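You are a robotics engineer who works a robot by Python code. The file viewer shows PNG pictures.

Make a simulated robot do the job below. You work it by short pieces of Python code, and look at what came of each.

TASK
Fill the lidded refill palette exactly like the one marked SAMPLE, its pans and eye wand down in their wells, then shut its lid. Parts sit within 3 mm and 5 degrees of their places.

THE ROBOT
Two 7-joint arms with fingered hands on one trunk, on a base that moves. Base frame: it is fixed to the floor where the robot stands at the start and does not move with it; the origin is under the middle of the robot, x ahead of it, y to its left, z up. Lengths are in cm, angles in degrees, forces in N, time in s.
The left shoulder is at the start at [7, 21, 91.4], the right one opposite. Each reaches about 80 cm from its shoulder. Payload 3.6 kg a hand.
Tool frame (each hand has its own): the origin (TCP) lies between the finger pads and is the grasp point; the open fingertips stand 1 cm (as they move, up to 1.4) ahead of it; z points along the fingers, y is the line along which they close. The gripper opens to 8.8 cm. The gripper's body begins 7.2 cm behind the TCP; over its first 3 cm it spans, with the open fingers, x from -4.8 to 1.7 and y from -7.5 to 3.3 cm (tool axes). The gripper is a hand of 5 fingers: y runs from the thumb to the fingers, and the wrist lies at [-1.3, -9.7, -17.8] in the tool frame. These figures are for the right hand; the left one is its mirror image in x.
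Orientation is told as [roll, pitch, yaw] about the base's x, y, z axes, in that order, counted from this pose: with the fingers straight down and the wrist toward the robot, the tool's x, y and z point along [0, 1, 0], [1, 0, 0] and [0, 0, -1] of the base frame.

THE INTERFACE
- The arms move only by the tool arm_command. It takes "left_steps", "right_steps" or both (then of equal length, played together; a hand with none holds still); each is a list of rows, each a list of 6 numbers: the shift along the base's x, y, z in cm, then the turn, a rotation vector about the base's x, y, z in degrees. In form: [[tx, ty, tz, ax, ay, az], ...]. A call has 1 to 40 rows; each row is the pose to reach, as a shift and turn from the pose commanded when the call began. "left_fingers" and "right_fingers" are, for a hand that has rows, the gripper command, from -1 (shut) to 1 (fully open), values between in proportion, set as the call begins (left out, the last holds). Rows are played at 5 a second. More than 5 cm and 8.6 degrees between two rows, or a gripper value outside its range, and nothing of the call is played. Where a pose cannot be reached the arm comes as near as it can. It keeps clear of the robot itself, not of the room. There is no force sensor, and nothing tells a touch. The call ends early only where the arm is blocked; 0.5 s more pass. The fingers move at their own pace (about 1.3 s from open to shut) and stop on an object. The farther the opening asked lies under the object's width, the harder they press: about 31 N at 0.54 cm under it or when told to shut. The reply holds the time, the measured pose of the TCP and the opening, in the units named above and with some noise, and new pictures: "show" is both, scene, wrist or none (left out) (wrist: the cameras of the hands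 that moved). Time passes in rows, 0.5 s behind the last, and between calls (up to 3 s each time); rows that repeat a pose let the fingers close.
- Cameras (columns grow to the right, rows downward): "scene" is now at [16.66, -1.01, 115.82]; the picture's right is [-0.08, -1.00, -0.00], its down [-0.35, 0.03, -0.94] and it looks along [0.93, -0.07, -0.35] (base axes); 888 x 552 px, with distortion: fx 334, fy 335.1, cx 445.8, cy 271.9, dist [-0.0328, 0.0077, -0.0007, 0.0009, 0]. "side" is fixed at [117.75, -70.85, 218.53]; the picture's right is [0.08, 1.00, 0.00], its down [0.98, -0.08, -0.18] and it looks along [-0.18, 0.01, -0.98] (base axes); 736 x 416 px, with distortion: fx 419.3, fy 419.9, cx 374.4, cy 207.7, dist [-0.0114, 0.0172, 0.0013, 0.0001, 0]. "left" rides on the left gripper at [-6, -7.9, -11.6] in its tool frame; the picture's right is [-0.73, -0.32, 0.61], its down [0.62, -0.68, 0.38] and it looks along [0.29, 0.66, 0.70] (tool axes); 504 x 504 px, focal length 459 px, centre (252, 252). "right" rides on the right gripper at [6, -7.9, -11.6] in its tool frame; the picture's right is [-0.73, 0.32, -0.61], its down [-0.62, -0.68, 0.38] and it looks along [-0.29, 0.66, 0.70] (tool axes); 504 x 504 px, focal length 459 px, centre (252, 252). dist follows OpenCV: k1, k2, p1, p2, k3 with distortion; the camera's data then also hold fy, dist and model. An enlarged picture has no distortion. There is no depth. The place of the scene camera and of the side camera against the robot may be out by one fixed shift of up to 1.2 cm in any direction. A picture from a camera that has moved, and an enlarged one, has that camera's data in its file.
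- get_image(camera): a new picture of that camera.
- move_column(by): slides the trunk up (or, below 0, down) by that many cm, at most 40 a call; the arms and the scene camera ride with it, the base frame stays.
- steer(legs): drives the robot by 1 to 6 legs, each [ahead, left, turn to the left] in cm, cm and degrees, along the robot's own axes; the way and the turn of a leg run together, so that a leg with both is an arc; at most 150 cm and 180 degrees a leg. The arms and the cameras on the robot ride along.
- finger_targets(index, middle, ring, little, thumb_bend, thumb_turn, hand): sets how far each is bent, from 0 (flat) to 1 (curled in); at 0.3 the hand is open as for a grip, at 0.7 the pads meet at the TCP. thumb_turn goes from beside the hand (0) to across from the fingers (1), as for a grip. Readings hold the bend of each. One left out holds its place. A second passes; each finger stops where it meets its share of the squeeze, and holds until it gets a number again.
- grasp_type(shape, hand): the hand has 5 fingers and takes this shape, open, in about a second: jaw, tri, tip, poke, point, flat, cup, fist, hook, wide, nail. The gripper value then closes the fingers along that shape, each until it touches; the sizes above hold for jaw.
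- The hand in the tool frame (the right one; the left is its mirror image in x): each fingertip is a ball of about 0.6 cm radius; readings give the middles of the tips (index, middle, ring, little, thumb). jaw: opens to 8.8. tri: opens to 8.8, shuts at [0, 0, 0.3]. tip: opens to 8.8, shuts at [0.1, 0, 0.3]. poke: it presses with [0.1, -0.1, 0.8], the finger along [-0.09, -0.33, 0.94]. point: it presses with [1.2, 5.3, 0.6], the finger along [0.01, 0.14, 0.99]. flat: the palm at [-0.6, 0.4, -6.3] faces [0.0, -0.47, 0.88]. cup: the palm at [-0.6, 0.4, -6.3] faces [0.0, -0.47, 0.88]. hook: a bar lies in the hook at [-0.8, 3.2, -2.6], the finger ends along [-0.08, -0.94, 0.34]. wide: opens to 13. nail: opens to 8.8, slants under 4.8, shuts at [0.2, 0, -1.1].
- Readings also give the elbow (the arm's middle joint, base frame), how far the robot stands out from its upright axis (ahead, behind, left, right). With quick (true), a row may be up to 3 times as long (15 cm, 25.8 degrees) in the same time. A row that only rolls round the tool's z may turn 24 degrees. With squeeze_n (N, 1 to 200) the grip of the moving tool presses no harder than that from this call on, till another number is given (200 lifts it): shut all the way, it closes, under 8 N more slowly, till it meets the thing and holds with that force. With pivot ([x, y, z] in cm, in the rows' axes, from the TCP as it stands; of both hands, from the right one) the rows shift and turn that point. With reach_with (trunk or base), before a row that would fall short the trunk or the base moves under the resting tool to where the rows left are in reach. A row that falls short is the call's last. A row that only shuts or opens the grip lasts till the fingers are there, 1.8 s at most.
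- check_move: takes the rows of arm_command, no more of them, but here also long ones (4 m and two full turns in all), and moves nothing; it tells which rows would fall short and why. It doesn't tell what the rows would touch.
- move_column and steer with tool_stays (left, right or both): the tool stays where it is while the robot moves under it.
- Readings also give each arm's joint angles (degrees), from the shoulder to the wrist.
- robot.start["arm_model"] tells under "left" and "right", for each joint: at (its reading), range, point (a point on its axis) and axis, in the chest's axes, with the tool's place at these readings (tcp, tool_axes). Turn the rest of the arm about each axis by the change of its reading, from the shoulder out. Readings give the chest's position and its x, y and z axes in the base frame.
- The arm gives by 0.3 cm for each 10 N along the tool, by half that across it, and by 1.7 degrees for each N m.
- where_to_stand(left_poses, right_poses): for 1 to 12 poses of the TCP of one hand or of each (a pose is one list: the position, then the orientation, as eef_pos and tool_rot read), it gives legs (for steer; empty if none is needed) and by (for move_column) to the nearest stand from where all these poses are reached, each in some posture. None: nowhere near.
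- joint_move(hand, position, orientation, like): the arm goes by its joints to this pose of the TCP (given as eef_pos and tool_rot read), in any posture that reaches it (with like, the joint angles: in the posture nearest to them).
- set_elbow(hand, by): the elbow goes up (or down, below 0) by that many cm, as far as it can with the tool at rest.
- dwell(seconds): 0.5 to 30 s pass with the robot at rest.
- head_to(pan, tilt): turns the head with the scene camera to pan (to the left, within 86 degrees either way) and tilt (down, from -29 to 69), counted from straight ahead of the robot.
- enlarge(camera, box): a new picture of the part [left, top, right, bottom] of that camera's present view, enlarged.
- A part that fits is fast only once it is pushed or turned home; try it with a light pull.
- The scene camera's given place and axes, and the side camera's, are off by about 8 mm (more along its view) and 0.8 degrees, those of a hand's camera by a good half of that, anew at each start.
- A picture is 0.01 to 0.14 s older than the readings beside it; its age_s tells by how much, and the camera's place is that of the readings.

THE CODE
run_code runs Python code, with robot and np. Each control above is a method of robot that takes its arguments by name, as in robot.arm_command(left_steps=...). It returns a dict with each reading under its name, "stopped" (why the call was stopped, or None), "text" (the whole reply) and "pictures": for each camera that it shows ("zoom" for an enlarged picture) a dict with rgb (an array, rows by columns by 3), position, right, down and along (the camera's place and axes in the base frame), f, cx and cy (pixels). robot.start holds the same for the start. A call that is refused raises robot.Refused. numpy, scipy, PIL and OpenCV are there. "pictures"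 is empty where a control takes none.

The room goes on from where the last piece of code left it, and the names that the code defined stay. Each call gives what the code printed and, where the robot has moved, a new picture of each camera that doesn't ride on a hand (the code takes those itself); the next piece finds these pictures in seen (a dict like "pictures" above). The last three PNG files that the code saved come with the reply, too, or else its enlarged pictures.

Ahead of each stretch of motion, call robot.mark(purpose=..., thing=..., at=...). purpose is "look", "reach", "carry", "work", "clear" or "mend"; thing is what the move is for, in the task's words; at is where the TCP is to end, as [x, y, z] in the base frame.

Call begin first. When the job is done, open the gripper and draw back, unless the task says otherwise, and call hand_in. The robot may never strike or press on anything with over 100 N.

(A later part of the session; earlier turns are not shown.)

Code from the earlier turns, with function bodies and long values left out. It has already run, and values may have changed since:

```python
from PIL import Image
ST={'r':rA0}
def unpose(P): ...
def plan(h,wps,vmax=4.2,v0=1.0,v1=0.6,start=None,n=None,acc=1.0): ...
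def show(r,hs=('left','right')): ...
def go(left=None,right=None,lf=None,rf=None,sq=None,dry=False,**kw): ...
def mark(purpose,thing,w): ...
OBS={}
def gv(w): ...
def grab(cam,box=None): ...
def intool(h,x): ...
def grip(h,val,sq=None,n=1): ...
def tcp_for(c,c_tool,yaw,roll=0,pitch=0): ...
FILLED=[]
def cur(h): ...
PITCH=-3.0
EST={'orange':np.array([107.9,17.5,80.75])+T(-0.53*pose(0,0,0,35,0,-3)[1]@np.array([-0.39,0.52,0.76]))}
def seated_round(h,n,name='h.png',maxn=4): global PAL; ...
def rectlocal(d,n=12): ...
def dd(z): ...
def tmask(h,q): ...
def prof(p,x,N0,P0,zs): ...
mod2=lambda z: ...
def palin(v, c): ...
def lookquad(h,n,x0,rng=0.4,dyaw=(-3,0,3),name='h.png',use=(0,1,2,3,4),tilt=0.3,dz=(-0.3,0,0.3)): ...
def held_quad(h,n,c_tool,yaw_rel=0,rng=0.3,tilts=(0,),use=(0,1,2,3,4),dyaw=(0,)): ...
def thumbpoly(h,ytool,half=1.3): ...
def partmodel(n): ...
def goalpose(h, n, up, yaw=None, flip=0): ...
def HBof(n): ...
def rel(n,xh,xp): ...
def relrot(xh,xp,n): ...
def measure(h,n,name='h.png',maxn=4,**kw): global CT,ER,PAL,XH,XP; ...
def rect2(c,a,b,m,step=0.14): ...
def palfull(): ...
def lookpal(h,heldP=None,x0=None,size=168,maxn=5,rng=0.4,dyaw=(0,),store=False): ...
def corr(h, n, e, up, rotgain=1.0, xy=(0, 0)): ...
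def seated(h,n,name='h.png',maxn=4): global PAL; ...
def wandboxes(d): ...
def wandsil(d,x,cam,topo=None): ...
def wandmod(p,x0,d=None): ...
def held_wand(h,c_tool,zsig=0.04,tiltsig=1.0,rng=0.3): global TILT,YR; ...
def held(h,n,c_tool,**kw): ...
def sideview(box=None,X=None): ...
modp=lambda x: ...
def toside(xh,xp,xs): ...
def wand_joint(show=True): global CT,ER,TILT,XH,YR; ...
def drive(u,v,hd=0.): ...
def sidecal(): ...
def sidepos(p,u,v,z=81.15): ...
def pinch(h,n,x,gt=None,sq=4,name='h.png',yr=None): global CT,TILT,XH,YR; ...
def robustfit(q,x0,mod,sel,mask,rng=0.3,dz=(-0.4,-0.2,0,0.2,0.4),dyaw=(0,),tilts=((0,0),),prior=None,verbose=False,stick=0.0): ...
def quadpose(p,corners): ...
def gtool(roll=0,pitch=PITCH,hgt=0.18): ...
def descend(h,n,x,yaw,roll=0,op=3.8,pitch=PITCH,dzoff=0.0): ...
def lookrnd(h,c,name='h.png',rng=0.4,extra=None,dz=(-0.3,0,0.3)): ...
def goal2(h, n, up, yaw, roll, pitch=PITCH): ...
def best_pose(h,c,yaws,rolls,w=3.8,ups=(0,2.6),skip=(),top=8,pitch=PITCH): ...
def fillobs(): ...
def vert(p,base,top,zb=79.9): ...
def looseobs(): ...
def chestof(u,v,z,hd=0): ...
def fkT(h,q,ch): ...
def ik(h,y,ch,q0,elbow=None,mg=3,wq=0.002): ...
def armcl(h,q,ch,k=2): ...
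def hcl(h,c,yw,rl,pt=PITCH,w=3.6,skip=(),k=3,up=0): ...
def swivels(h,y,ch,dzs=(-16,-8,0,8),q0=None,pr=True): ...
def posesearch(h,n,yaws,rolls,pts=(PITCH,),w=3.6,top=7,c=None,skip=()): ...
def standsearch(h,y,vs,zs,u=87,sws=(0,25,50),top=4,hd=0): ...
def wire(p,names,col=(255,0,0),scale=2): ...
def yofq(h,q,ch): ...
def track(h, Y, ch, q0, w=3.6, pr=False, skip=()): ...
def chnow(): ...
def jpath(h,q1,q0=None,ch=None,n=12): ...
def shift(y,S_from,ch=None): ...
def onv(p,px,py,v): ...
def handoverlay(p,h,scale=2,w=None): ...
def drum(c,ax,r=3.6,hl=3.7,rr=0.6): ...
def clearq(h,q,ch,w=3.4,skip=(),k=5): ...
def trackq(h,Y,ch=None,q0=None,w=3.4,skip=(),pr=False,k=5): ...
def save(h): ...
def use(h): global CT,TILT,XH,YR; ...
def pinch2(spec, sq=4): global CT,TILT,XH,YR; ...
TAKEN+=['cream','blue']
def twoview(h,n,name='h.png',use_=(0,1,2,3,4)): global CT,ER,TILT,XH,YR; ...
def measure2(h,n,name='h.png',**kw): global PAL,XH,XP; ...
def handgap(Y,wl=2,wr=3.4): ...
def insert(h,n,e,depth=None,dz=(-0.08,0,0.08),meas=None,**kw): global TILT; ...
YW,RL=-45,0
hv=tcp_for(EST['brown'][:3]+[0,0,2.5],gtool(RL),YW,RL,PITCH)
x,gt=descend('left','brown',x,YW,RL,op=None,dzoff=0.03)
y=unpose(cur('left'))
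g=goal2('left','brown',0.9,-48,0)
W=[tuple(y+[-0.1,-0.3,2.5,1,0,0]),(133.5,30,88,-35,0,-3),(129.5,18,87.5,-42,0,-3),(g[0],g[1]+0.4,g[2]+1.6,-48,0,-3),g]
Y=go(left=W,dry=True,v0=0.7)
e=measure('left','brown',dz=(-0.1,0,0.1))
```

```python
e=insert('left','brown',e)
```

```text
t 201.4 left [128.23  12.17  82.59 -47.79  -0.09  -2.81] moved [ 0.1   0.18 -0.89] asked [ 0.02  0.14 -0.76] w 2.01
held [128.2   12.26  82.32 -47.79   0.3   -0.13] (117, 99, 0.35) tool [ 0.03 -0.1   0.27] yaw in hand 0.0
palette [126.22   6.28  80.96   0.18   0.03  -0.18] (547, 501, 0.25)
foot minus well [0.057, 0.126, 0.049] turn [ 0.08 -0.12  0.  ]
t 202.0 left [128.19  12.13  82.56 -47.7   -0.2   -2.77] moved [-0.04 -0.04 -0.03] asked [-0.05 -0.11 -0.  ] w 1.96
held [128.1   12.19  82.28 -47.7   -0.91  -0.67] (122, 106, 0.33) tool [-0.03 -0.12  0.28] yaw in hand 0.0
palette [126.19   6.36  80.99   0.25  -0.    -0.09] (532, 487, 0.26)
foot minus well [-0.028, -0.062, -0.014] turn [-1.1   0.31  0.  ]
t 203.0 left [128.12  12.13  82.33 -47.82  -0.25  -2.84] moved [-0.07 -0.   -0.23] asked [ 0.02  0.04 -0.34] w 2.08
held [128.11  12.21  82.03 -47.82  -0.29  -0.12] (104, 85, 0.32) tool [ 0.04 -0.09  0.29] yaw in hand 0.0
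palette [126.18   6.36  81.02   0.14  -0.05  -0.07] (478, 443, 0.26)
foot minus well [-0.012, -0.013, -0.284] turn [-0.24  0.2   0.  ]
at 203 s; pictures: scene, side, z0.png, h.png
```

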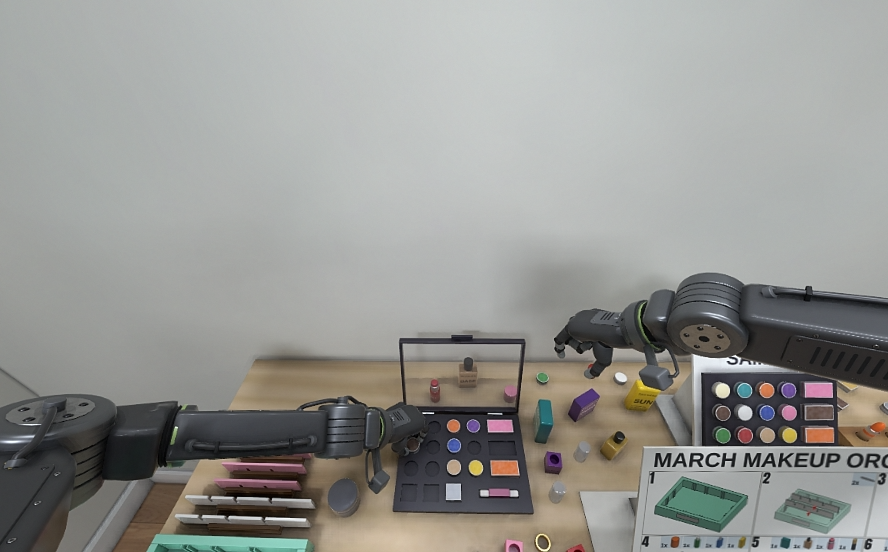

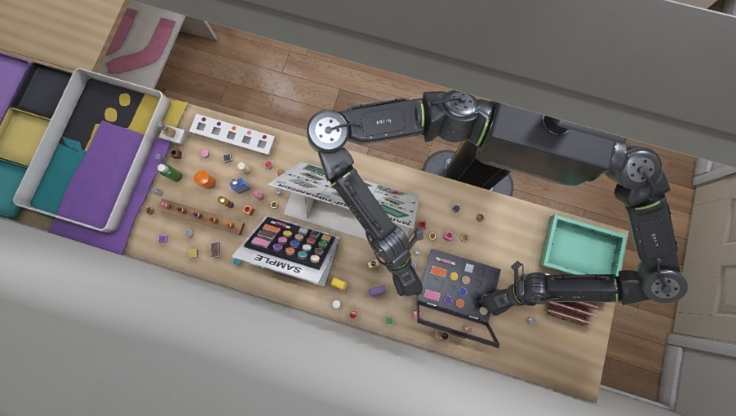

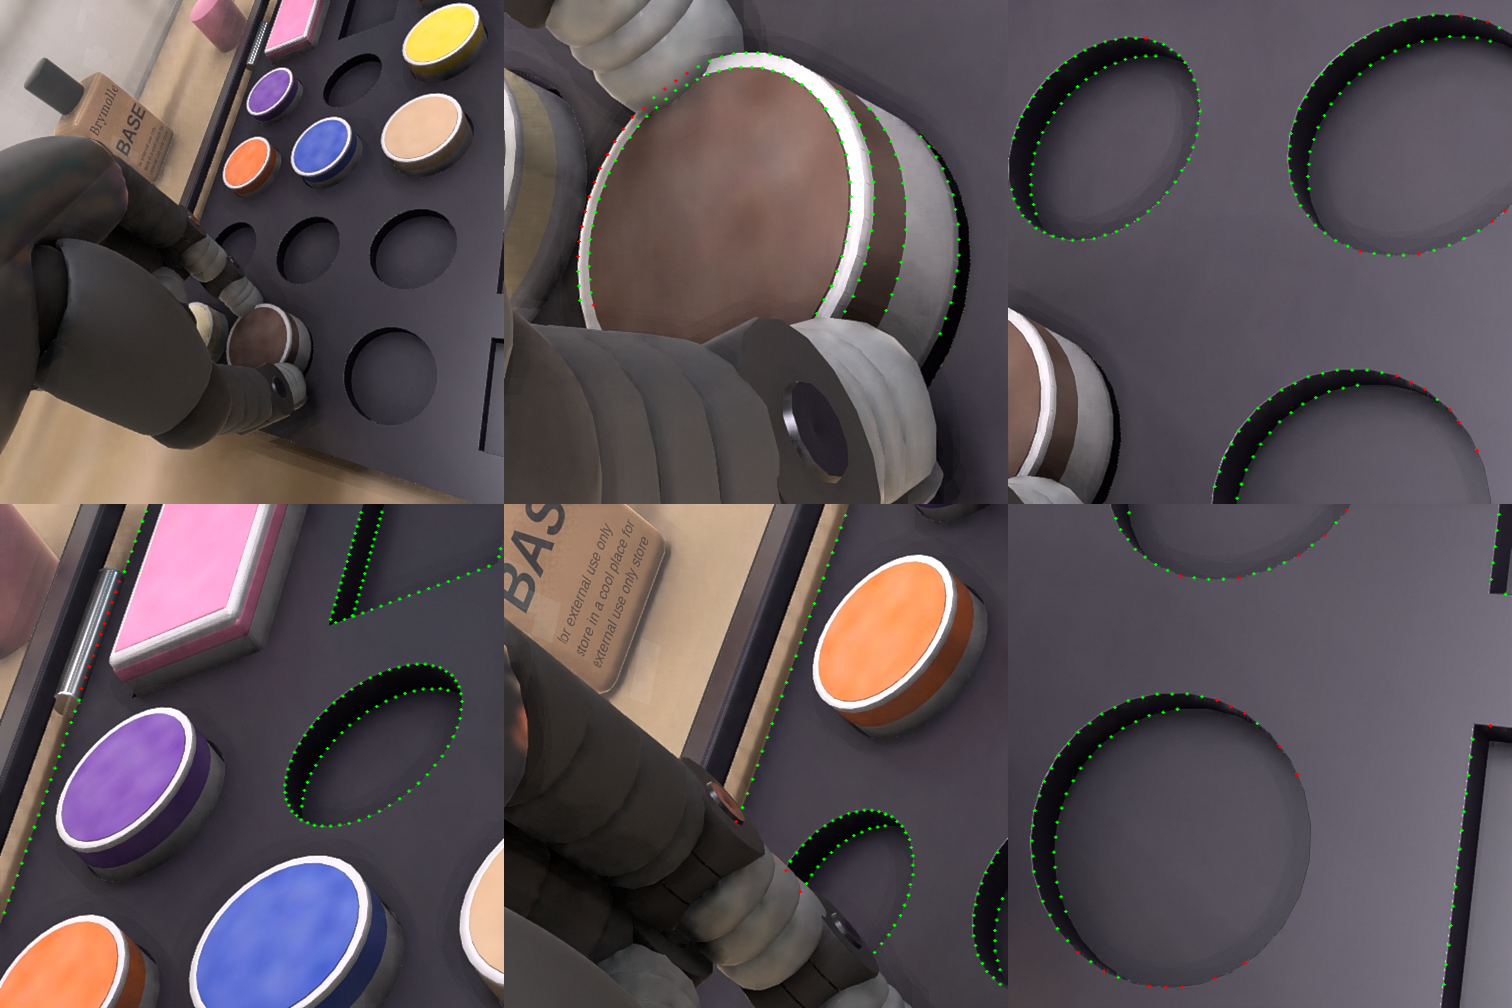

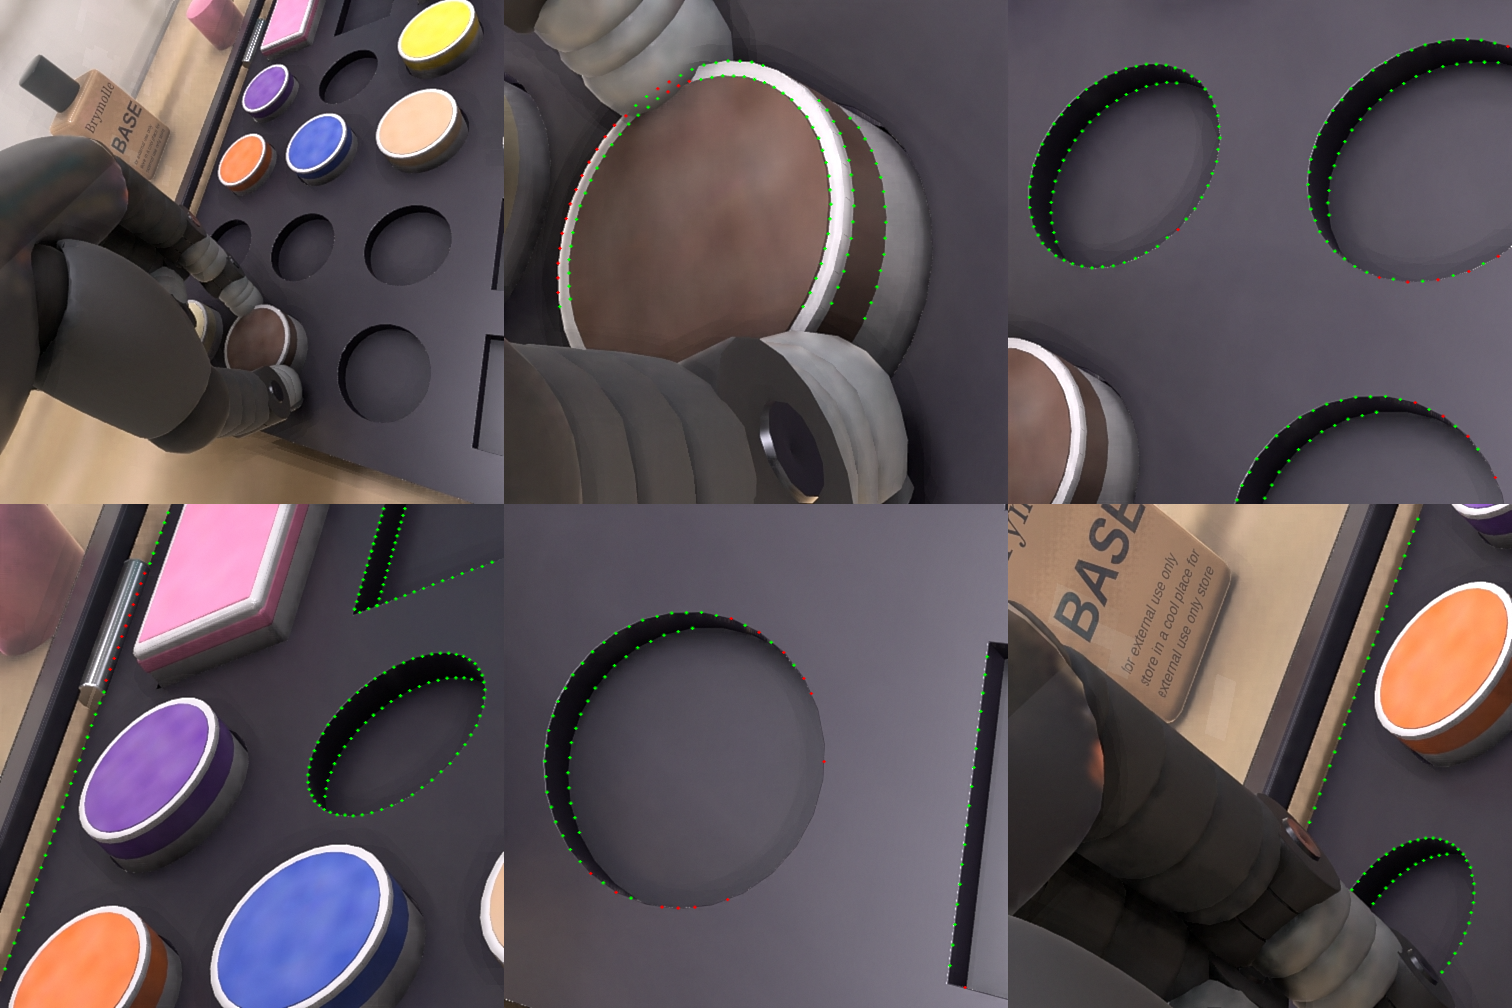

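```python
mark('clear','brown round pan',unpose(cur('left')))
grip('left',gv(3.25));seated('left','brown');FILLED.append('brown');fillobs()
posesearch('left','white',range(-115,1,5),range(-15,26,5),w=3.4,top=6)
posesearch('right','white',range(-70,21,5),range(-25,21,5),w=3.4,top=4)
posesearch('right','teal',range(0,71,5),range(-15,21,5),w=3.5,top=5)
```

```text
t 204.7 w 3.39 tips [0.01, 2.21, 0.33] [-0.05, -2.54, 0.18] [128.12  12.14  82.31 -47.8   -0.25  -2.8 ]
palette [126.17   6.37  81.04   0.15  -0.05  -0.07] (470, 434, 0.25)
brown top minus well [0.027, -0.024, 0.848] turn [-0.04 -0.27  0.  ] (117, 117, 0.22)
left white
   (1.56, -85, 15, -3.0, [(1.56, 'yellowbox', 'thumb'), (1.77, 'wall', 'curled'), (2.19, 'redcap', 'thumb')])
   (1.09, -10, -10, -3.0, [(1.09, 'yellowbox', 'thumb'), (1.23, 'wall', 'curled'), (1.3, 'board', 'cam')])
   (1.07, -65, 10, -3.0, [(1.07, 'wall', 'curled'), (1.27, 'yellowbox', 'thumb'), (2.88, 'redcap', 'thumb')])
   (0.91, -35, 5, -3.0, [(0.91, 'wall', 'palm'), (0.92, 'yellowbox', 'thumb'), (2.73, 'board', 'cam')])
   (0.65, -105, 15, -3.0, [(0.65, 'wall', 'wrist'), (1.25, 'yellowbox', 'palm'), (1.67, 'redcap', 'thumb')])
   (-0.29, -30, -15, -3.0, [(-0.29, 'wall', 'palm'), (1.31, 'redcap', 'curled'), (2.42, 'yellowbox', 'thumb')])
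right white
   (1.77, -50, 0, -3.0, [(1.77, 'yellowbox', 'palm'), (2.23, 'wall', 'palm'), (3.23, 'redcap', 'thumb')])
   (1.58, -30, -5, -3.0, [(1.58, 'wall', 'index'), (1.58, 'yellowbox', 'thumb'), (3.94, 'redcap', 'thumb')])
   (1.43, 0, -25, -3.0, [(1.43, 'wall', 'index'), (1.43, 'yellowbox', 'thumb'), (1.51, 'purplebox', 'cam')])
   (0.95, -20, -25, -3.0, [(0.95, 'wall', 'index'), (2.24, 'yellowbox', 'thumb'), (2.66, 'purplebox', 'cam')])
right teal
   (3.48, 35, 5, -3.0, [(3.48, 'wall', 'palm'), (3.61, 'sbase', 'tips'), (3.75, 'board', 'cam')])
   (2.93, 50, -15, -3.0, [(2.93, 'sbase', 'tips'), (3.74, 'board', 'cam'), (3.93, 'pan_brownrect', 'tips')])
   (2.81, 55, 5, -3.0, [(2.81, 'wall', 'palm'), (2.82, 'sbase', 'tips'), (3.54, 'pan_brownrect', 'thumb')])
   (2.68, 15, 20, -3.0, [(2.68, 'pan_brownrect', 'curled'), (3.51, 'board', 'cam'), (4.04, 'wall', 'palm')])
   (2.23, 70, -15, -3.0, [(2.23, 'sbase', 'tips'), (2.47, 'lip0', 'cam'), (3.28, 'pan_brownrect', 'tips')])
at 205 s; pictures: scene, side, h.png
```

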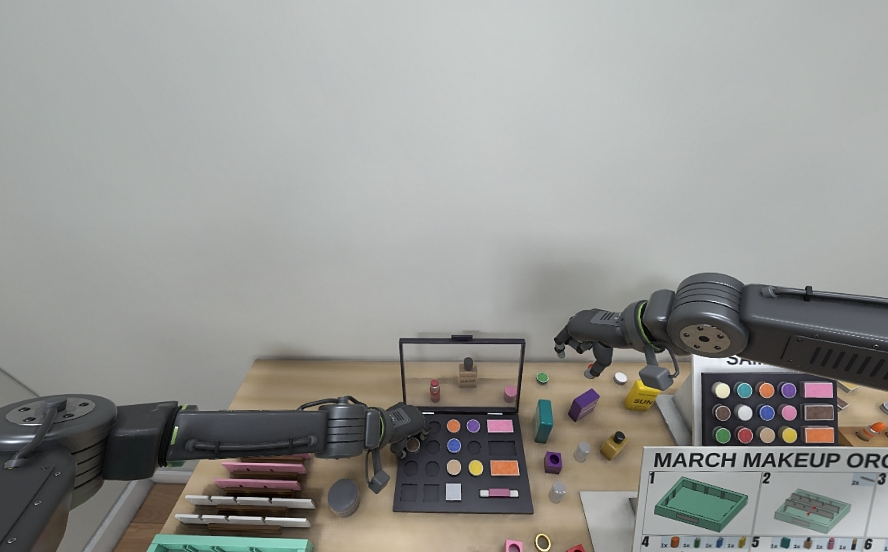

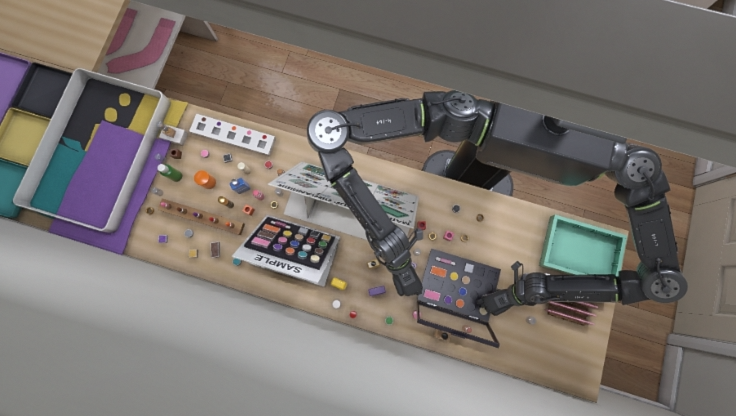

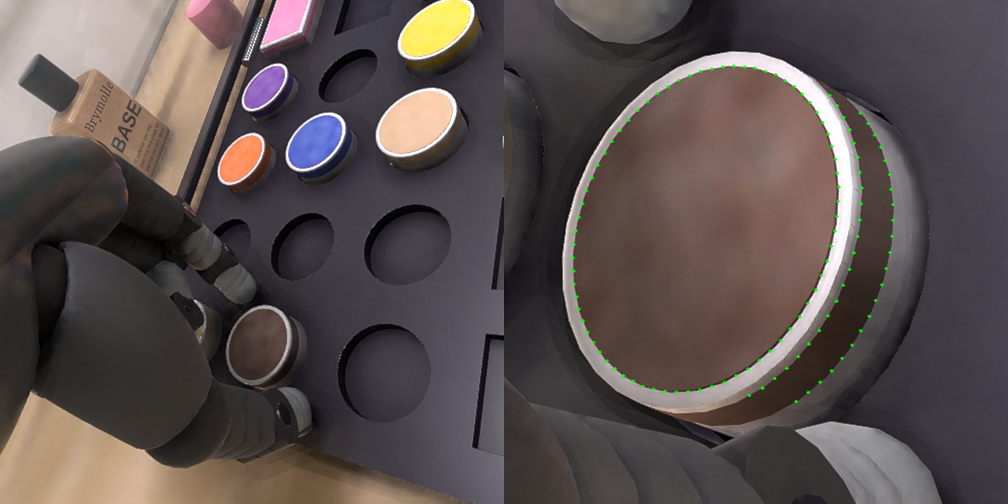

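```python
S2=chestof(86.7,-54,125.3);y=unpose(cur('left'))
PL=(137,-30,104,-85,10,-3)
WL=[tuple(y+[0,0.1,2.8,0,0,0]),(129,17,92,-55,3,-3),(132,25,101,-75,8,-3),shift(PL,S2)]
Y=go(left=WL,dry=True,v0=0.7);ql=trackq('left',Y['left'])
YWw,RLw=-85,13
yw_=np.array(tcp_for(EST['white'],gtool(RLw),YWw,RLw,PITCH))
CL=[tuple(yw_+[-0.3,0,10,0,0,0]),tuple(yw_+[0,0,2.4,0,0,0]),tuple(yw_)]
trackq('left',plan('left',CL,start=np.array(PL,float),vmax=3.4),S2,ql,skip=('pan_white',),pr=True)
yt=np.array(tcp_for(EST['teal'],gtool(0),40,0,PITCH))
CR=[tuple(yt+[-1,-2,11,0,0,0]),tuple(yt+[0,0,2.4,0,0,0]),tuple(yt)]
trackq('right',plan('right',CR,start=np.array(shift(unpose(cur('right')),chnow(),S2)),vmax=3.4),S2,skip=('pan_teal',),pr=True)
```

```text
12 rows; every row is in reach
6 [130.8  22.3  98.3 -67.7   6.4  -3. ] [92, 63, -111, 115, 91, -32, -22] 0.0 [(8.69, 'lidT', 'curled'), (8.71, 'lidL', 'curled'), (9.0, 'palette', 'tips')]
left 12 worst [(0.55, 'in_brown', 'tips', 0), (1.29, 'in_cream', 'tips', 0), (3.03, 'palette', 'curled', 0), (4.08, 'lidL', 'curled', 0), (4.41, 'in_blue', 'tips', 0)] end q [91, 66, -99, 100, 121, -53, -67] [106.  53. 125.]
0 [137.6 -30.3 103.4 -85.   10.3  -3. ] [91, 65, -99, 99, 120, -52, -68] 0.0 [(6.93, 'board', 'tips'), (7.65, 'wall', 'curled'), (9.0, 'palette', 'tips')]
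1 [138.7 -30.9 102.  -85.   10.8  -3. ] [89, 63, -100, 96, 120, -50, -69] 0.0 [(5.7, 'board', 'tips'), (6.56, 'wall', 'curled'), (9.0, 'palette', 'tips')]
2 [140.3 -31.8  99.9 -85.   11.6  -3. ] [86, 59, -100, 92, 120, -47, -71] 0.0 [(4.43, 'board', 'index'), (5.03, 'wall', 'curled'), (8.62, 'bfin1a', 'tips')]
3 [141.9 -32.6  97.3 -85.   12.3  -3. ] [83, 55, -100, 88, 121, -45, -74] 0.0 [(3.53, 'wall', 'curled'), (3.57, 'board', 'index'), (7.39, 'bfin1a', 'index')]
4 [143.  -33.2  94.4 -85.   12.8  -3. ] [79, 52, -99, 83, 122, -42, -78] 0.0 [(2.42, 'wall', 'curled'), (3.35, 'board', 'index'), (6.66, 'bfin1a', 'index')]
5 [143.6 -33.4  91.3 -85.   13.   -3. ] [75, 49, -98, 78, 123, -41, -82] 0.0 [(1.88, 'wall', 'curled'), (3.25, 'board', 'palm'), (5.1, 'yellowbox', 'tips')]
6 [143.7 -33.4  88.1 -85.   13.   -3. ] [71, 46, -97, 73, 125, -40, -86] 0.0 [(1.7, 'wall', 'curled'), (4.19, 'yellowbox', 'thumb'), (4.51, 'board', 'palm')]
7 [143.8 -33.4  85.4 -85.   13.   -3. ] [67, 44, -96, 69, 126, -39, -91] 0.0 [(1.61, 'wall', 'curled'), (3.0, 'redcap', 'tips'), (3.31, 'yellowbox', 'thumb')]
8 [143.9 -33.4  83.3 -85.   13.   -3. ] [64, 42, -95, 65, 128, -39, -94] 0.0 [(1.59, 'wall', 'curled'), (2.16, 'card', 'elbow'), (2.39, 'redcap', 'tips')]
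9 [143.9 -33.4  82.  -85.   13.   -3. ] [62, 41, -94, 62, 128, -39, -97] 0.0 [(1.16, 'card', 'elbow'), (1.59, 'wall', 'curled'), (2.04, 'yellowbox', 'thumb')]
10 [143.9 -33.4  81.5 -85.   13.   -3. ] [62, 40, -94, 61, 129, -39, -98] 0.0 [(0.73, 'card', 'elbow'), (1.59, 'wall', 'curled'), (1.84, 'yellowbox', 'thumb')]
left 11 worst [(0.73, 'card', 'elbow', 10), (1.59, 'wall', 'curled', 8), (1.84, 'yellowbox', 'thumb', 10), (2.15, 'redcap', 'thumb', 10), (3.25, 'board', 'palm', 5)] end q [62, 40, -94, 61, 129, -39, -98] [116. -15. 113.]
0 [134.4 -72.8 102.9  44.4   0.   -3.2] [109, 65, -123, 120, 79, -33, 15] 0.0 [(7.11, 'board', 'tips'), (9.0, 'palette', 'tips'), (9.0, 'table', 'tips')]
1 [135.4 -72.6 101.5  43.4   0.   -3.2] [107, 63, -123, 118, 76, -31, 18] 0.0 [(6.06, 'board', 'tips'), (8.78, 'wall', 'palm'), (9.0, 'palette', 'tips')]
2 [136.9 -72.3  99.2  42.    0.   -3.1] [103, 59, -123, 114, 72, -29, 22] 0.0 [(4.98, 'board', 'index'), (7.36, 'wall', 'palm'), (8.65, 'sample', 'tips')]
3 [138.3 -71.8  96.6  40.8   0.   -3. ] [98, 56, -122, 109, 68, -26, 26] 0.0 [(4.36, 'board', 'index'), (5.99, 'wall', 'palm'), (8.3, 'sample', 'tips')]
4 [139.3 -71.3  93.7  40.1   0.   -3. ] [93, 53, -121, 105, 63, -24, 30] 0.0 [(3.98, 'board', 'index'), (4.99, 'wall', 'palm'), (7.93, 'bfin0a', 'index')]
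5 [139.9 -70.7  90.8  40.    0.   -3. ] [88, 50, -120, 101, 59, -22, 32] 0.0 [(3.25, 'board', 'palm'), (4.4, 'wall', 'palm'), (7.18, 'bfin0a', 'palm')]
6 [140.3 -69.8  87.9  40.    0.   -3. ] [83, 47, -118, 96, 54, -20, 35] 0.0 [(3.63, 'board', 'palm'), (3.97, 'wall', 'palm'), (6.26, 'bfin0a', 'palm')]
7 [140.6 -69.2  85.3  40.    0.   -3. ] [78, 44, -116, 92, 51, -19, 37] 0.0 [(3.74, 'wall', 'palm'), (4.24, 'board', 'palm'), (5.43, 'pan_brownrect', 'tips')]
8 [140.6 -69.1  83.3  40.    0.   -3. ] [75, 43, -115, 89, 49, -18, 37] 0.0 [(3.71, 'wall', 'palm'), (4.14, 'sbase', 'tips'), (4.45, 'board', 'cam')]
9 [140.6 -69.1  82.   40.    0.   -3. ] [73, 42, -115, 87, 48, -17, 38] 0.0 [(3.55, 'sbase', 'tips'), (3.71, 'wall', 'palm'), (3.96, 'table', 'curled')]
10 [140.6 -69.1  81.5  40.    0.   -3. ] [72, 41, -115, 86, 47, -16, 38] 0.0 [(3.39, 'sbase', 'tips'), (3.42, 'table', 'curled'), (3.71, 'wall', 'palm')]
right 11 worst [(3.25, 'board', 'palm', 5), (3.39, 'sbase', 'tips', 10), (3.42, 'table', 'curled', 10), (3.71, 'wall', 'palm', 8), (4.26, 'pan_brownrect', 'tips', 10)] end q [72, 41, -115, 86, 47, -16, 38] [117. -93. 117.]
at 205 s; pictures: scene, side
```

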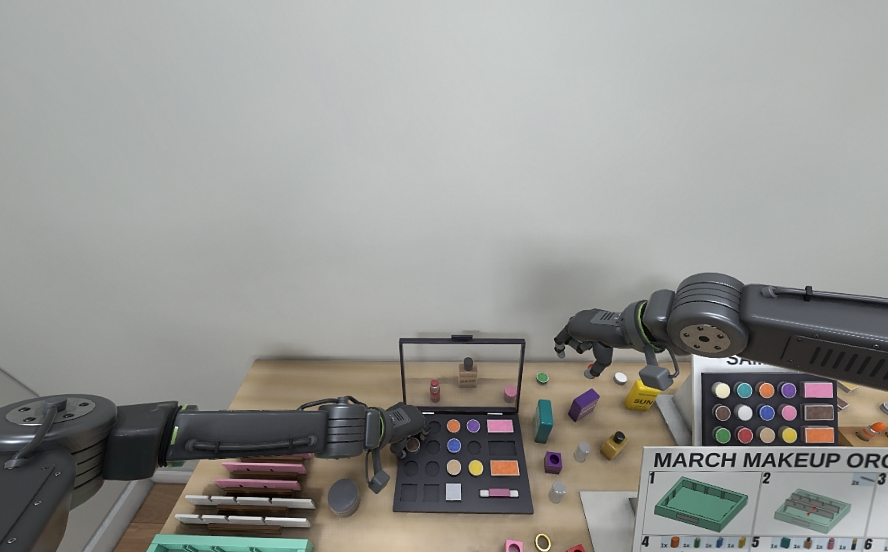

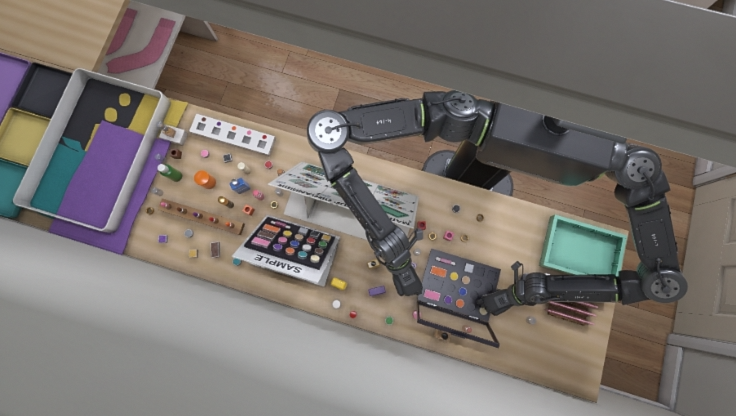

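```python
for vv in (-46,-42):
    S2=chestof(86.7,vv,125.3);print(vv)
    PL=(137,-28,104,-85,10,-3)
    WL=[tuple(y+[0,0.1,2.8,0,0,0]),(129,15,92,-55,3,-3),(132,19,101,-75,8,-3),shift(PL,S2)]
    ql=trackq('left',plan('left',WL,v0=0.7))
    trackq('left',plan('left',CL,start=np.array(PL,float),vmax=3.4),S2,ql,skip=('pan_white',))
    st_=np.array(shift(unpose(cur('right')),chnow(),S2));print(st_)
    CR=[(136,-69,102,42,0,-3),tuple(yt+[-1,-2.5,12,0,0,0]),tuple(yt+[0,0,2.4,0,0,0]),tuple(yt)]
    trackq('right',plan('right',CR,start=st_,vmax=3.4),S2,skip=('pan_teal',))
```

```text
-46
left 12 worst [(0.52, 'in_brown', 'tips', 0), (1.28, 'in_cream', 'tips', 0), (2.99, 'palette', 'curled', 0), (4.07, 'lidL', 'curled', 0), (4.41, 'in_blue', 'tips', 0)] end q [92, 60, -100, 104, 114, -47, -56] [109.  51. 125.]
left 11 worst [(1.59, 'wall', 'curled', 8), (1.84, 'yellowbox', 'thumb', 10), (2.15, 'redcap', 'thumb', 10), (3.21, 'board', 'palm', 5), (3.4, 'card', 'elbow', 10)] end q [63, 33, -95, 65, 119, -33, -83] [118. -10. 113.]
[133.83 -64.93 103.65  44.96   0.02  -3.24]
right 12 worst [(3.09, 'board', 'tips', 2), (3.39, 'sbase', 'tips', 11), (3.42, 'table', 'curled', 11), (3.71, 'wall', 'palm', 9), (4.26, 'pan_brownrect', 'tips', 11)] end q [79, 47, -126, 83, 88, -6, -2] [116. -88. 119.]
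-42
left 12 worst [(0.53, 'in_brown', 'tips', 0), (1.28, 'in_cream', 'tips', 0), (2.99, 'palette', 'curled', 0), (4.07, 'lidL', 'curled', 0), (4.41, 'in_blue', 'tips', 0)] end q [93, 55, -101, 105, 110, -44, -48] [111.  49. 126.]
left 11 worst [(1.59, 'wall', 'curled', 8), (1.84, 'yellowbox', 'thumb', 10), (2.15, 'redcap', 'thumb', 10), (3.21, 'board', 'palm', 5), (3.59, 'table', 'curled', 10)] end q [63, 29, -96, 65, 114, -31, -76] [119.  -9. 112.]
[133.83 -60.93 103.65  44.96   0.02  -3.24]
right 13 worst [(3.17, 'board', 'tips', 3), (3.39, 'sbase', 'tips', 12), (3.42, 'table', 'curled', 12), (3.71, 'wall', 'palm', 10), (4.26, 'pan_brownrect', 'tips', 12)] end q [71, 53, -114, 80, 113, -12, -35] [113. -86. 118.]
at 205 s; pictures: none, as the robot has not moved
```

```python
S2=chestof(86.7,-45,125.3)
WL=[tuple(y+[0,0.1,2.8,0,0,0]),(129,15,92,-55,3,-3),(132,19,101,-75,8,-3),shift(PL,S2)]
mark('reach','white round pan (left hand) and teal round pan (right hand)',yw_)
go(left=WL,lf=gv(3.5),v0=0.7)
r=drive(86.7,-45);show(r)
pl_=grab('left');pr_=grab('right');ALL=[n for n in OBS if n not in('table','wall')]
a=wire(pr_,ALL+['table'],scale=1.5);b=wire(pl_,ALL+['table'],scale=1.5);Image.fromarray(np.hstack([np.array(b),np.array(a)])).save('s2.png')
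```

```text
left [134.23  21.74 103.9  -85.15  10.07  -3.37] w 3.7 elbow [109.19  50.87 127.54] q [98.9, 57.9, -109.2, 104.7, 118.3, -42.6, -56.9]
t 207.6 chest [ 84.16   4.81 125.42] stopped None
leg [2.64, -49.82, -0.35] base [ 86.55 -44.21   0.  ] -0.44 t 210.8 None
left [137.1  -28.08 103.79 -85.88  10.06  -3.44] w 3.7 elbow [112.17   0.93 127.59] q [98.9, 57.9, -109.2, 104.7, 118.2, -42.6, -56.8]
right [133.44 -63.89 103.73  44.16  -0.13  -3.27] w 3.21 elbow [106.97 -93.11 128.77] q [109.6, 67.1, -121.6, 122.5, 79.0, -35.1, 15.0]
t 210.8 chest [ 86.8  -44.21 125.4 ] stopped None
at 211 s; pictures: scene, side, s2.png
```

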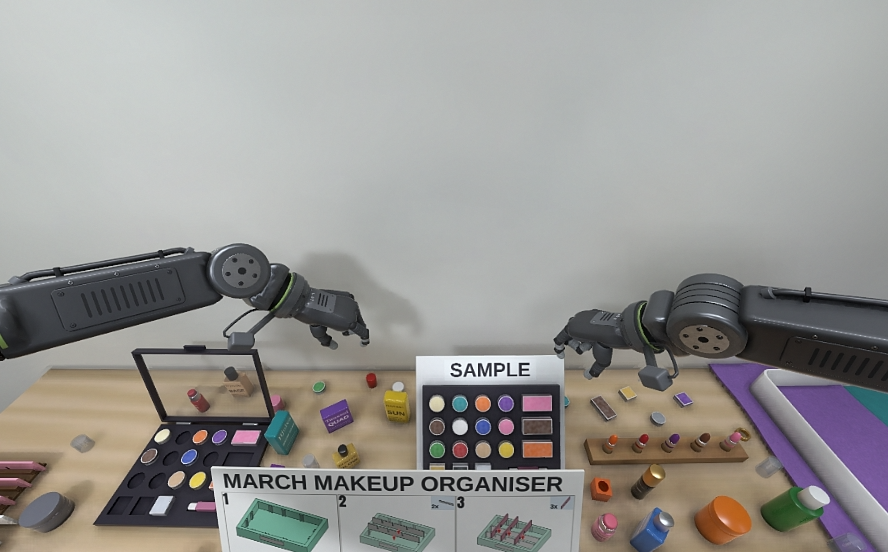

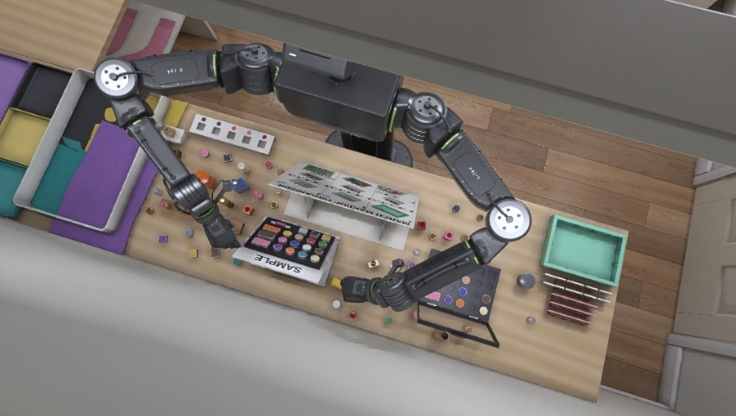

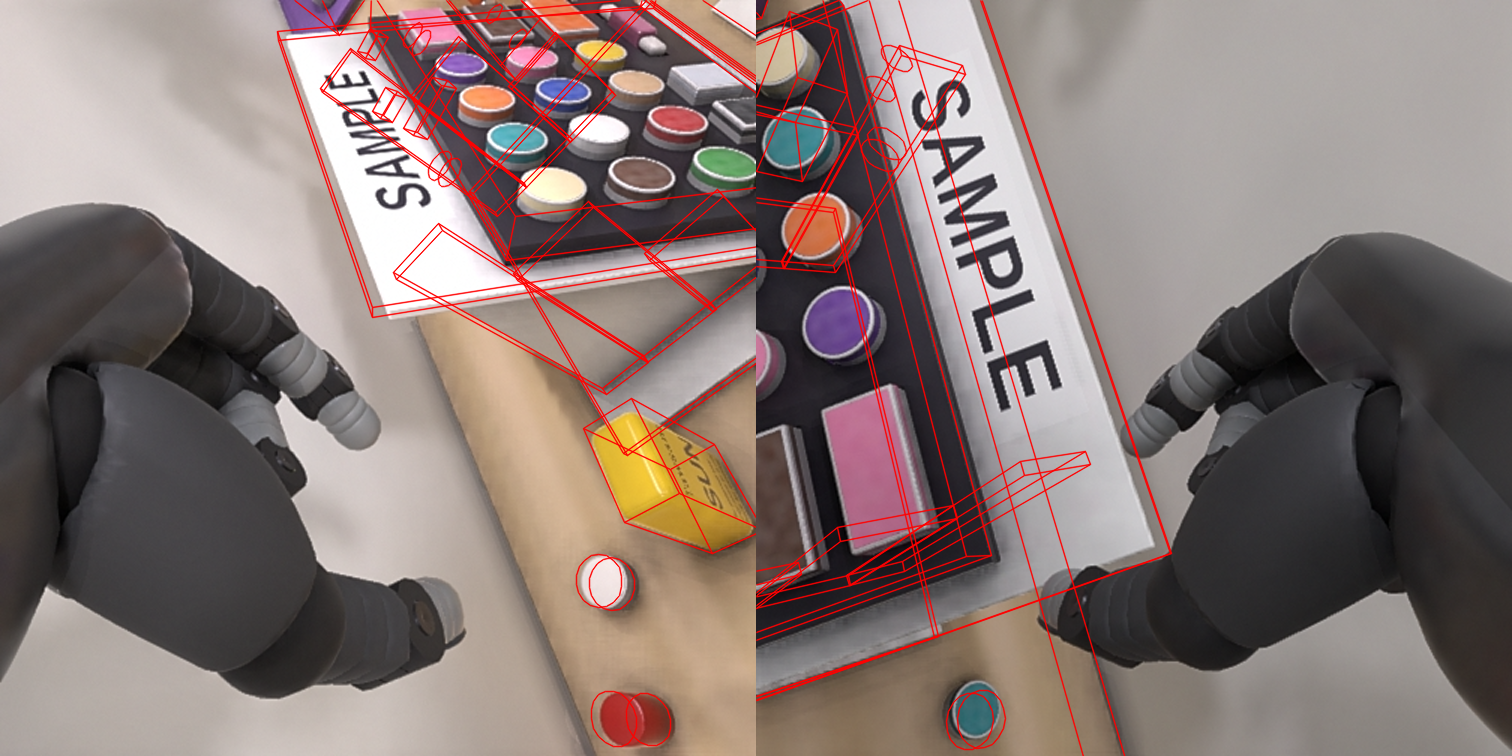

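```python
xw,q,s_=lookrnd('left',EST['white'],name=None,rng=0.5,dz=(0,));xt,q,s_=lookrnd('right',EST['teal'],name=None,rng=0.6,dz=(0,))
YWt,RLt=27,8
yw_=np.array(tcp_for(np.r_[xw[:2],81.2],gtool(RLw),YWw,RLw,PITCH));yt=np.array(tcp_for(np.r_[xt[:2],81.15],gtool(RLt),YWt,RLt,PITCH))
CL=[tuple(yw_+[-0.5,0.3,11,0,0,0]),tuple(yw_+[-0.1,0,2.4,0,0,0])]
CR=[(135.5,-69,102,36,4,-3),tuple(yt+[-1,-2.5,12,0,0,0]),tuple(yt+[0,0,2.4,0,0,0])]
Y=go(left=CL,right=CR,dry=True,vmax=3.4,v1=0.5)
qr=trackq('right',Y['right'],skip=('pan_teal',));ql=trackq('left',Y['left'],skip=('pan_white',))
trackq('right',[yt],q0=qr,skip=('pan_teal',));trackq('left',[yw_],q0=ql,skip=('pan_white',))
```

```text
round [143.79 -33.27  81.16  -0.     0.22   0.22] (157, 146, 0.39)
round [140.52 -68.59  81.18  -0.     0.1   -0.33] (186, 185, 0.15)
11 rows; every row is in reach
right 11 worst [(3.4, 'board', 'tips', 2), (3.77, 'wall', 'palm', 9), (3.9, 'sample', 'cam', 10), (4.59, 'sbase', 'tips', 10), (5.64, 'table', 'curled', 10)] end q [80, 51, -124, 85, 82, -8, 17] [114. -88. 120.]
left 11 worst [(1.87, 'wall', 'curled', 9), (2.45, 'redcap', 'tips', 10), (2.56, 'yellowbox', 'thumb', 10), (3.44, 'board', 'palm', 5), (5.53, 'sbase', 'tips', 10)] end q [70, 34, -104, 70, 121, -29, -78] [119.  -8. 115.]
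right 1 worst [(2.64, 'board', 'cam', 0), (3.24, 'table', 'curled', 0), (3.51, 'sbase', 'tips', 0), (3.63, 'sample', 'cam', 0), (3.77, 'wall', 'palm', 0)] end q [77, 49, -123, 81, 88, -5, 10] [114. -87. 119.]
left 1 worst [(1.72, 'yellowbox', 'palm', 0), (1.77, 'wall', 'curled', 0), (2.13, 'redcap', 'thumb', 0), (3.64, 'table', 'curled', 0), (3.94, 'purplebox', 'cam', 0)] end q [66, 32, -101, 65, 123, -30, -83] [119. -10. 114.]
at 211 s; pictures: scene, side, 1175_zoom.png, 1177_zoom.png
```

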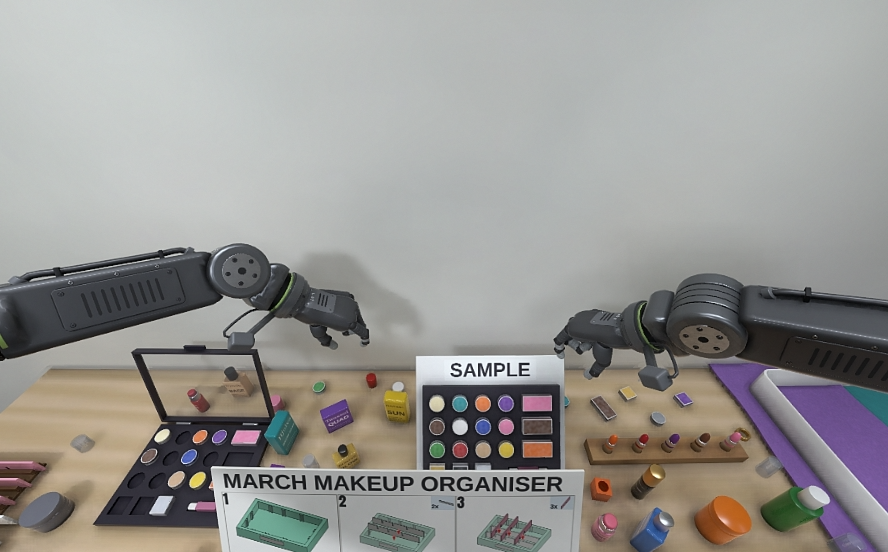

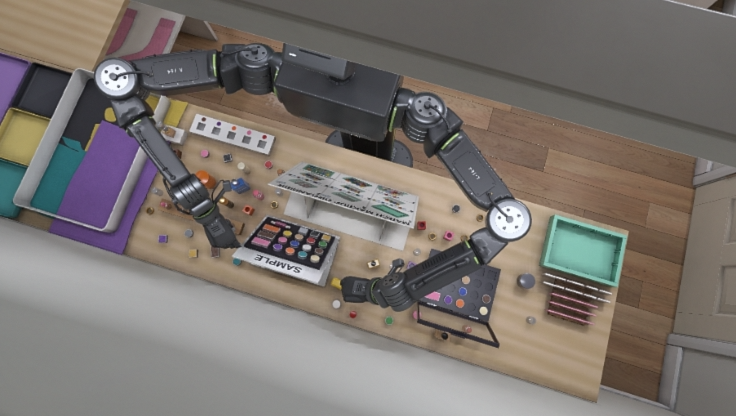

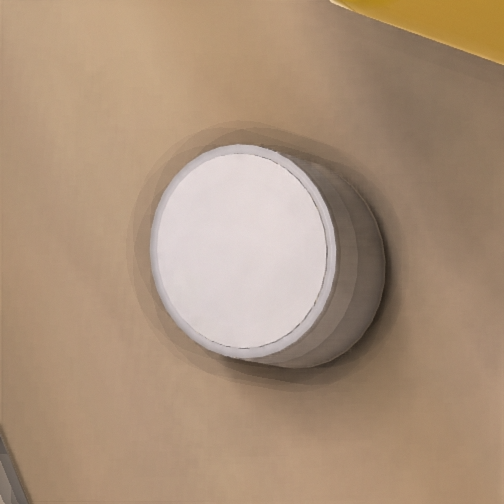

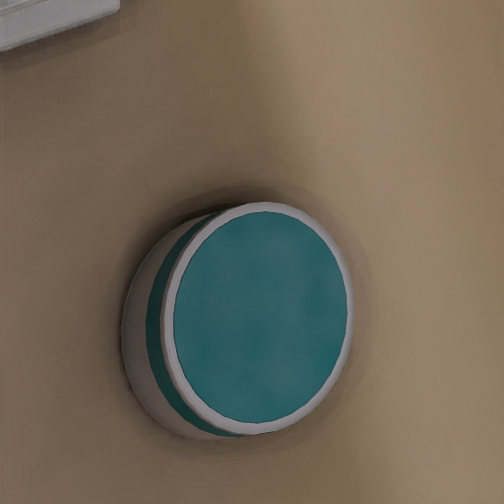

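```python
for YWt,RLt in ((45,-8),(50,-12),(55,-12),(60,-10),(40,-10)):
    yt=np.array(tcp_for(np.r_[xt[:2],81.15],gtool(RLt),YWt,RLt,PITCH))
    CR=[(135.5,-69,102,45,RLt/2,-3),tuple(yt+[-1,-3,12,0,0,0]),tuple(yt+[0,0,2.4,0,0,0]),tuple(yt)]
    print(YWt,RLt);trackq('right',plan('right',CR,vmax=3.4),skip=('pan_teal',),k=3)
```

```text
45 -8
right 12 worst [(2.55, 'board', 'palm', 7), (2.77, 'sbase', 'tips', 11), (3.54, 'table', 'curled', 11)] end q [73, 50, -116, 85, 60, -10, 12] [114. -87. 118.]
50 -12
right 12 worst [(2.12, 'board', 'palm', 7), (2.56, 'sbase', 'tips', 11), (3.58, 'table', 'curled', 11)] end q [71, 51, -115, 86, 56, -10, 8] [113. -87. 118.]
55 -12
right 12 worst [(2.15, 'board', 'palm', 7), (2.37, 'sbase', 'tips', 11), (3.58, 'table', 'curled', 11)] end q [76, 49, -123, 84, 92, -5, -27] [114. -87. 119.]
60 -10
right 12 worst [(2.2, 'sbase', 'tips', 11), (2.26, 'board', 'palm', 7), (3.53, 'lip0', 'cam', 11)] end q [68, 51, -109, 80, 116, -15, -60] [113. -87. 117.]
40 -10
right 12 worst [(2.23, 'board', 'cam', 11), (2.86, 'sample', 'cam', 11), (2.95, 'sbase', 'tips', 11)] end q [68, 51, -110, 88, 37, -17, 33] [113. -88. 117.]
at 211 s; pictures: none, as the robot has not moved
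```

```python
YWt,RLt=40,-9
yt=np.array(tcp_for(np.r_[xt[:2],81.15],gtool(RLt),YWt,RLt,PITCH))
CR=[(135.5,-69.5,102,42,RLt/2,-3),tuple(yt+[-1,-3.3,12,0,0,0]),tuple(yt+[0,-0.9,6,0,0,0]),tuple(yt+[0,0,2.4,0,0,0])]
Y=go(left=CL,right=CR,dry=True,vmax=3.4,v1=0.5);qr=trackq('right',Y['right'],skip=('pan_teal',))
mark('reach','white round pan (left hand) and teal round pan (right hand)',yt)
go(left=CL,right=CR,rf=gv(3.6),vmax=3.4,v1=0.5)
xw,q,s_=lookrnd('left',xw,name='z1.png');xt,q,s_=lookrnd('right',xt,name='z0.png')
for h,n in(('left','white'),('right','teal')): print(clearq(h,np.array(ST['r'][h+'_joint angles']),chnow(),skip=('pan_'+n,)))
```

```text
12 rows; every row is in reach
right 12 worst [(2.47, 'board', 'palm', 8), (3.43, 'sample', 'cam', 11), (4.07, 'bfin0a', 'palm', 11), (4.17, 'sbase', 'tips', 11), (4.61, 'wall', 'palm', 8)] end q [73, 53, -113, 91, 43, -18, 30] [113. -88. 118.]
left [143.57 -33.4   84.15 -85.07  12.82  -3.09] w 3.7 elbow [118.46  -8.58 115.11] q [69.2, 35.0, -102.1, 71.5, 119.8, -29.7, -77.2]
right [140.35 -68.69  83.87  39.87  -8.87  -2.91] w 3.46 elbow [112.26 -88.62 118.2 ] q [72.5, 53.8, -111.5, 92.6, 41.7, -18.8, 31.0]
t 213.6 chest [ 86.89 -44.48 125.49] stopped None
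round [143.76 -33.18  81.31  -0.    -0.09  -0.12] (160, 131, 0.48)
round [140.43 -68.7   81.15  -0.     0.04  -0.22] (170, 164, 0.31)
[(1.95, 'wall', 'curled'), (2.61, 'yellowbox', 'thumb'), (2.66, 'redcap', 'tips'), (5.66, 'sbase', 'tips'), (6.39, 'board', 'palm')]
[(2.7, 'board', 'palm'), (3.54, 'sample', 'cam'), (4.03, 'bfin0a', 'palm'), (4.15, 'sbase', 'tips'), (4.88, 'wall', 'palm')]
at 214 s; pictures: scene, side, z1.png, z0.png
```

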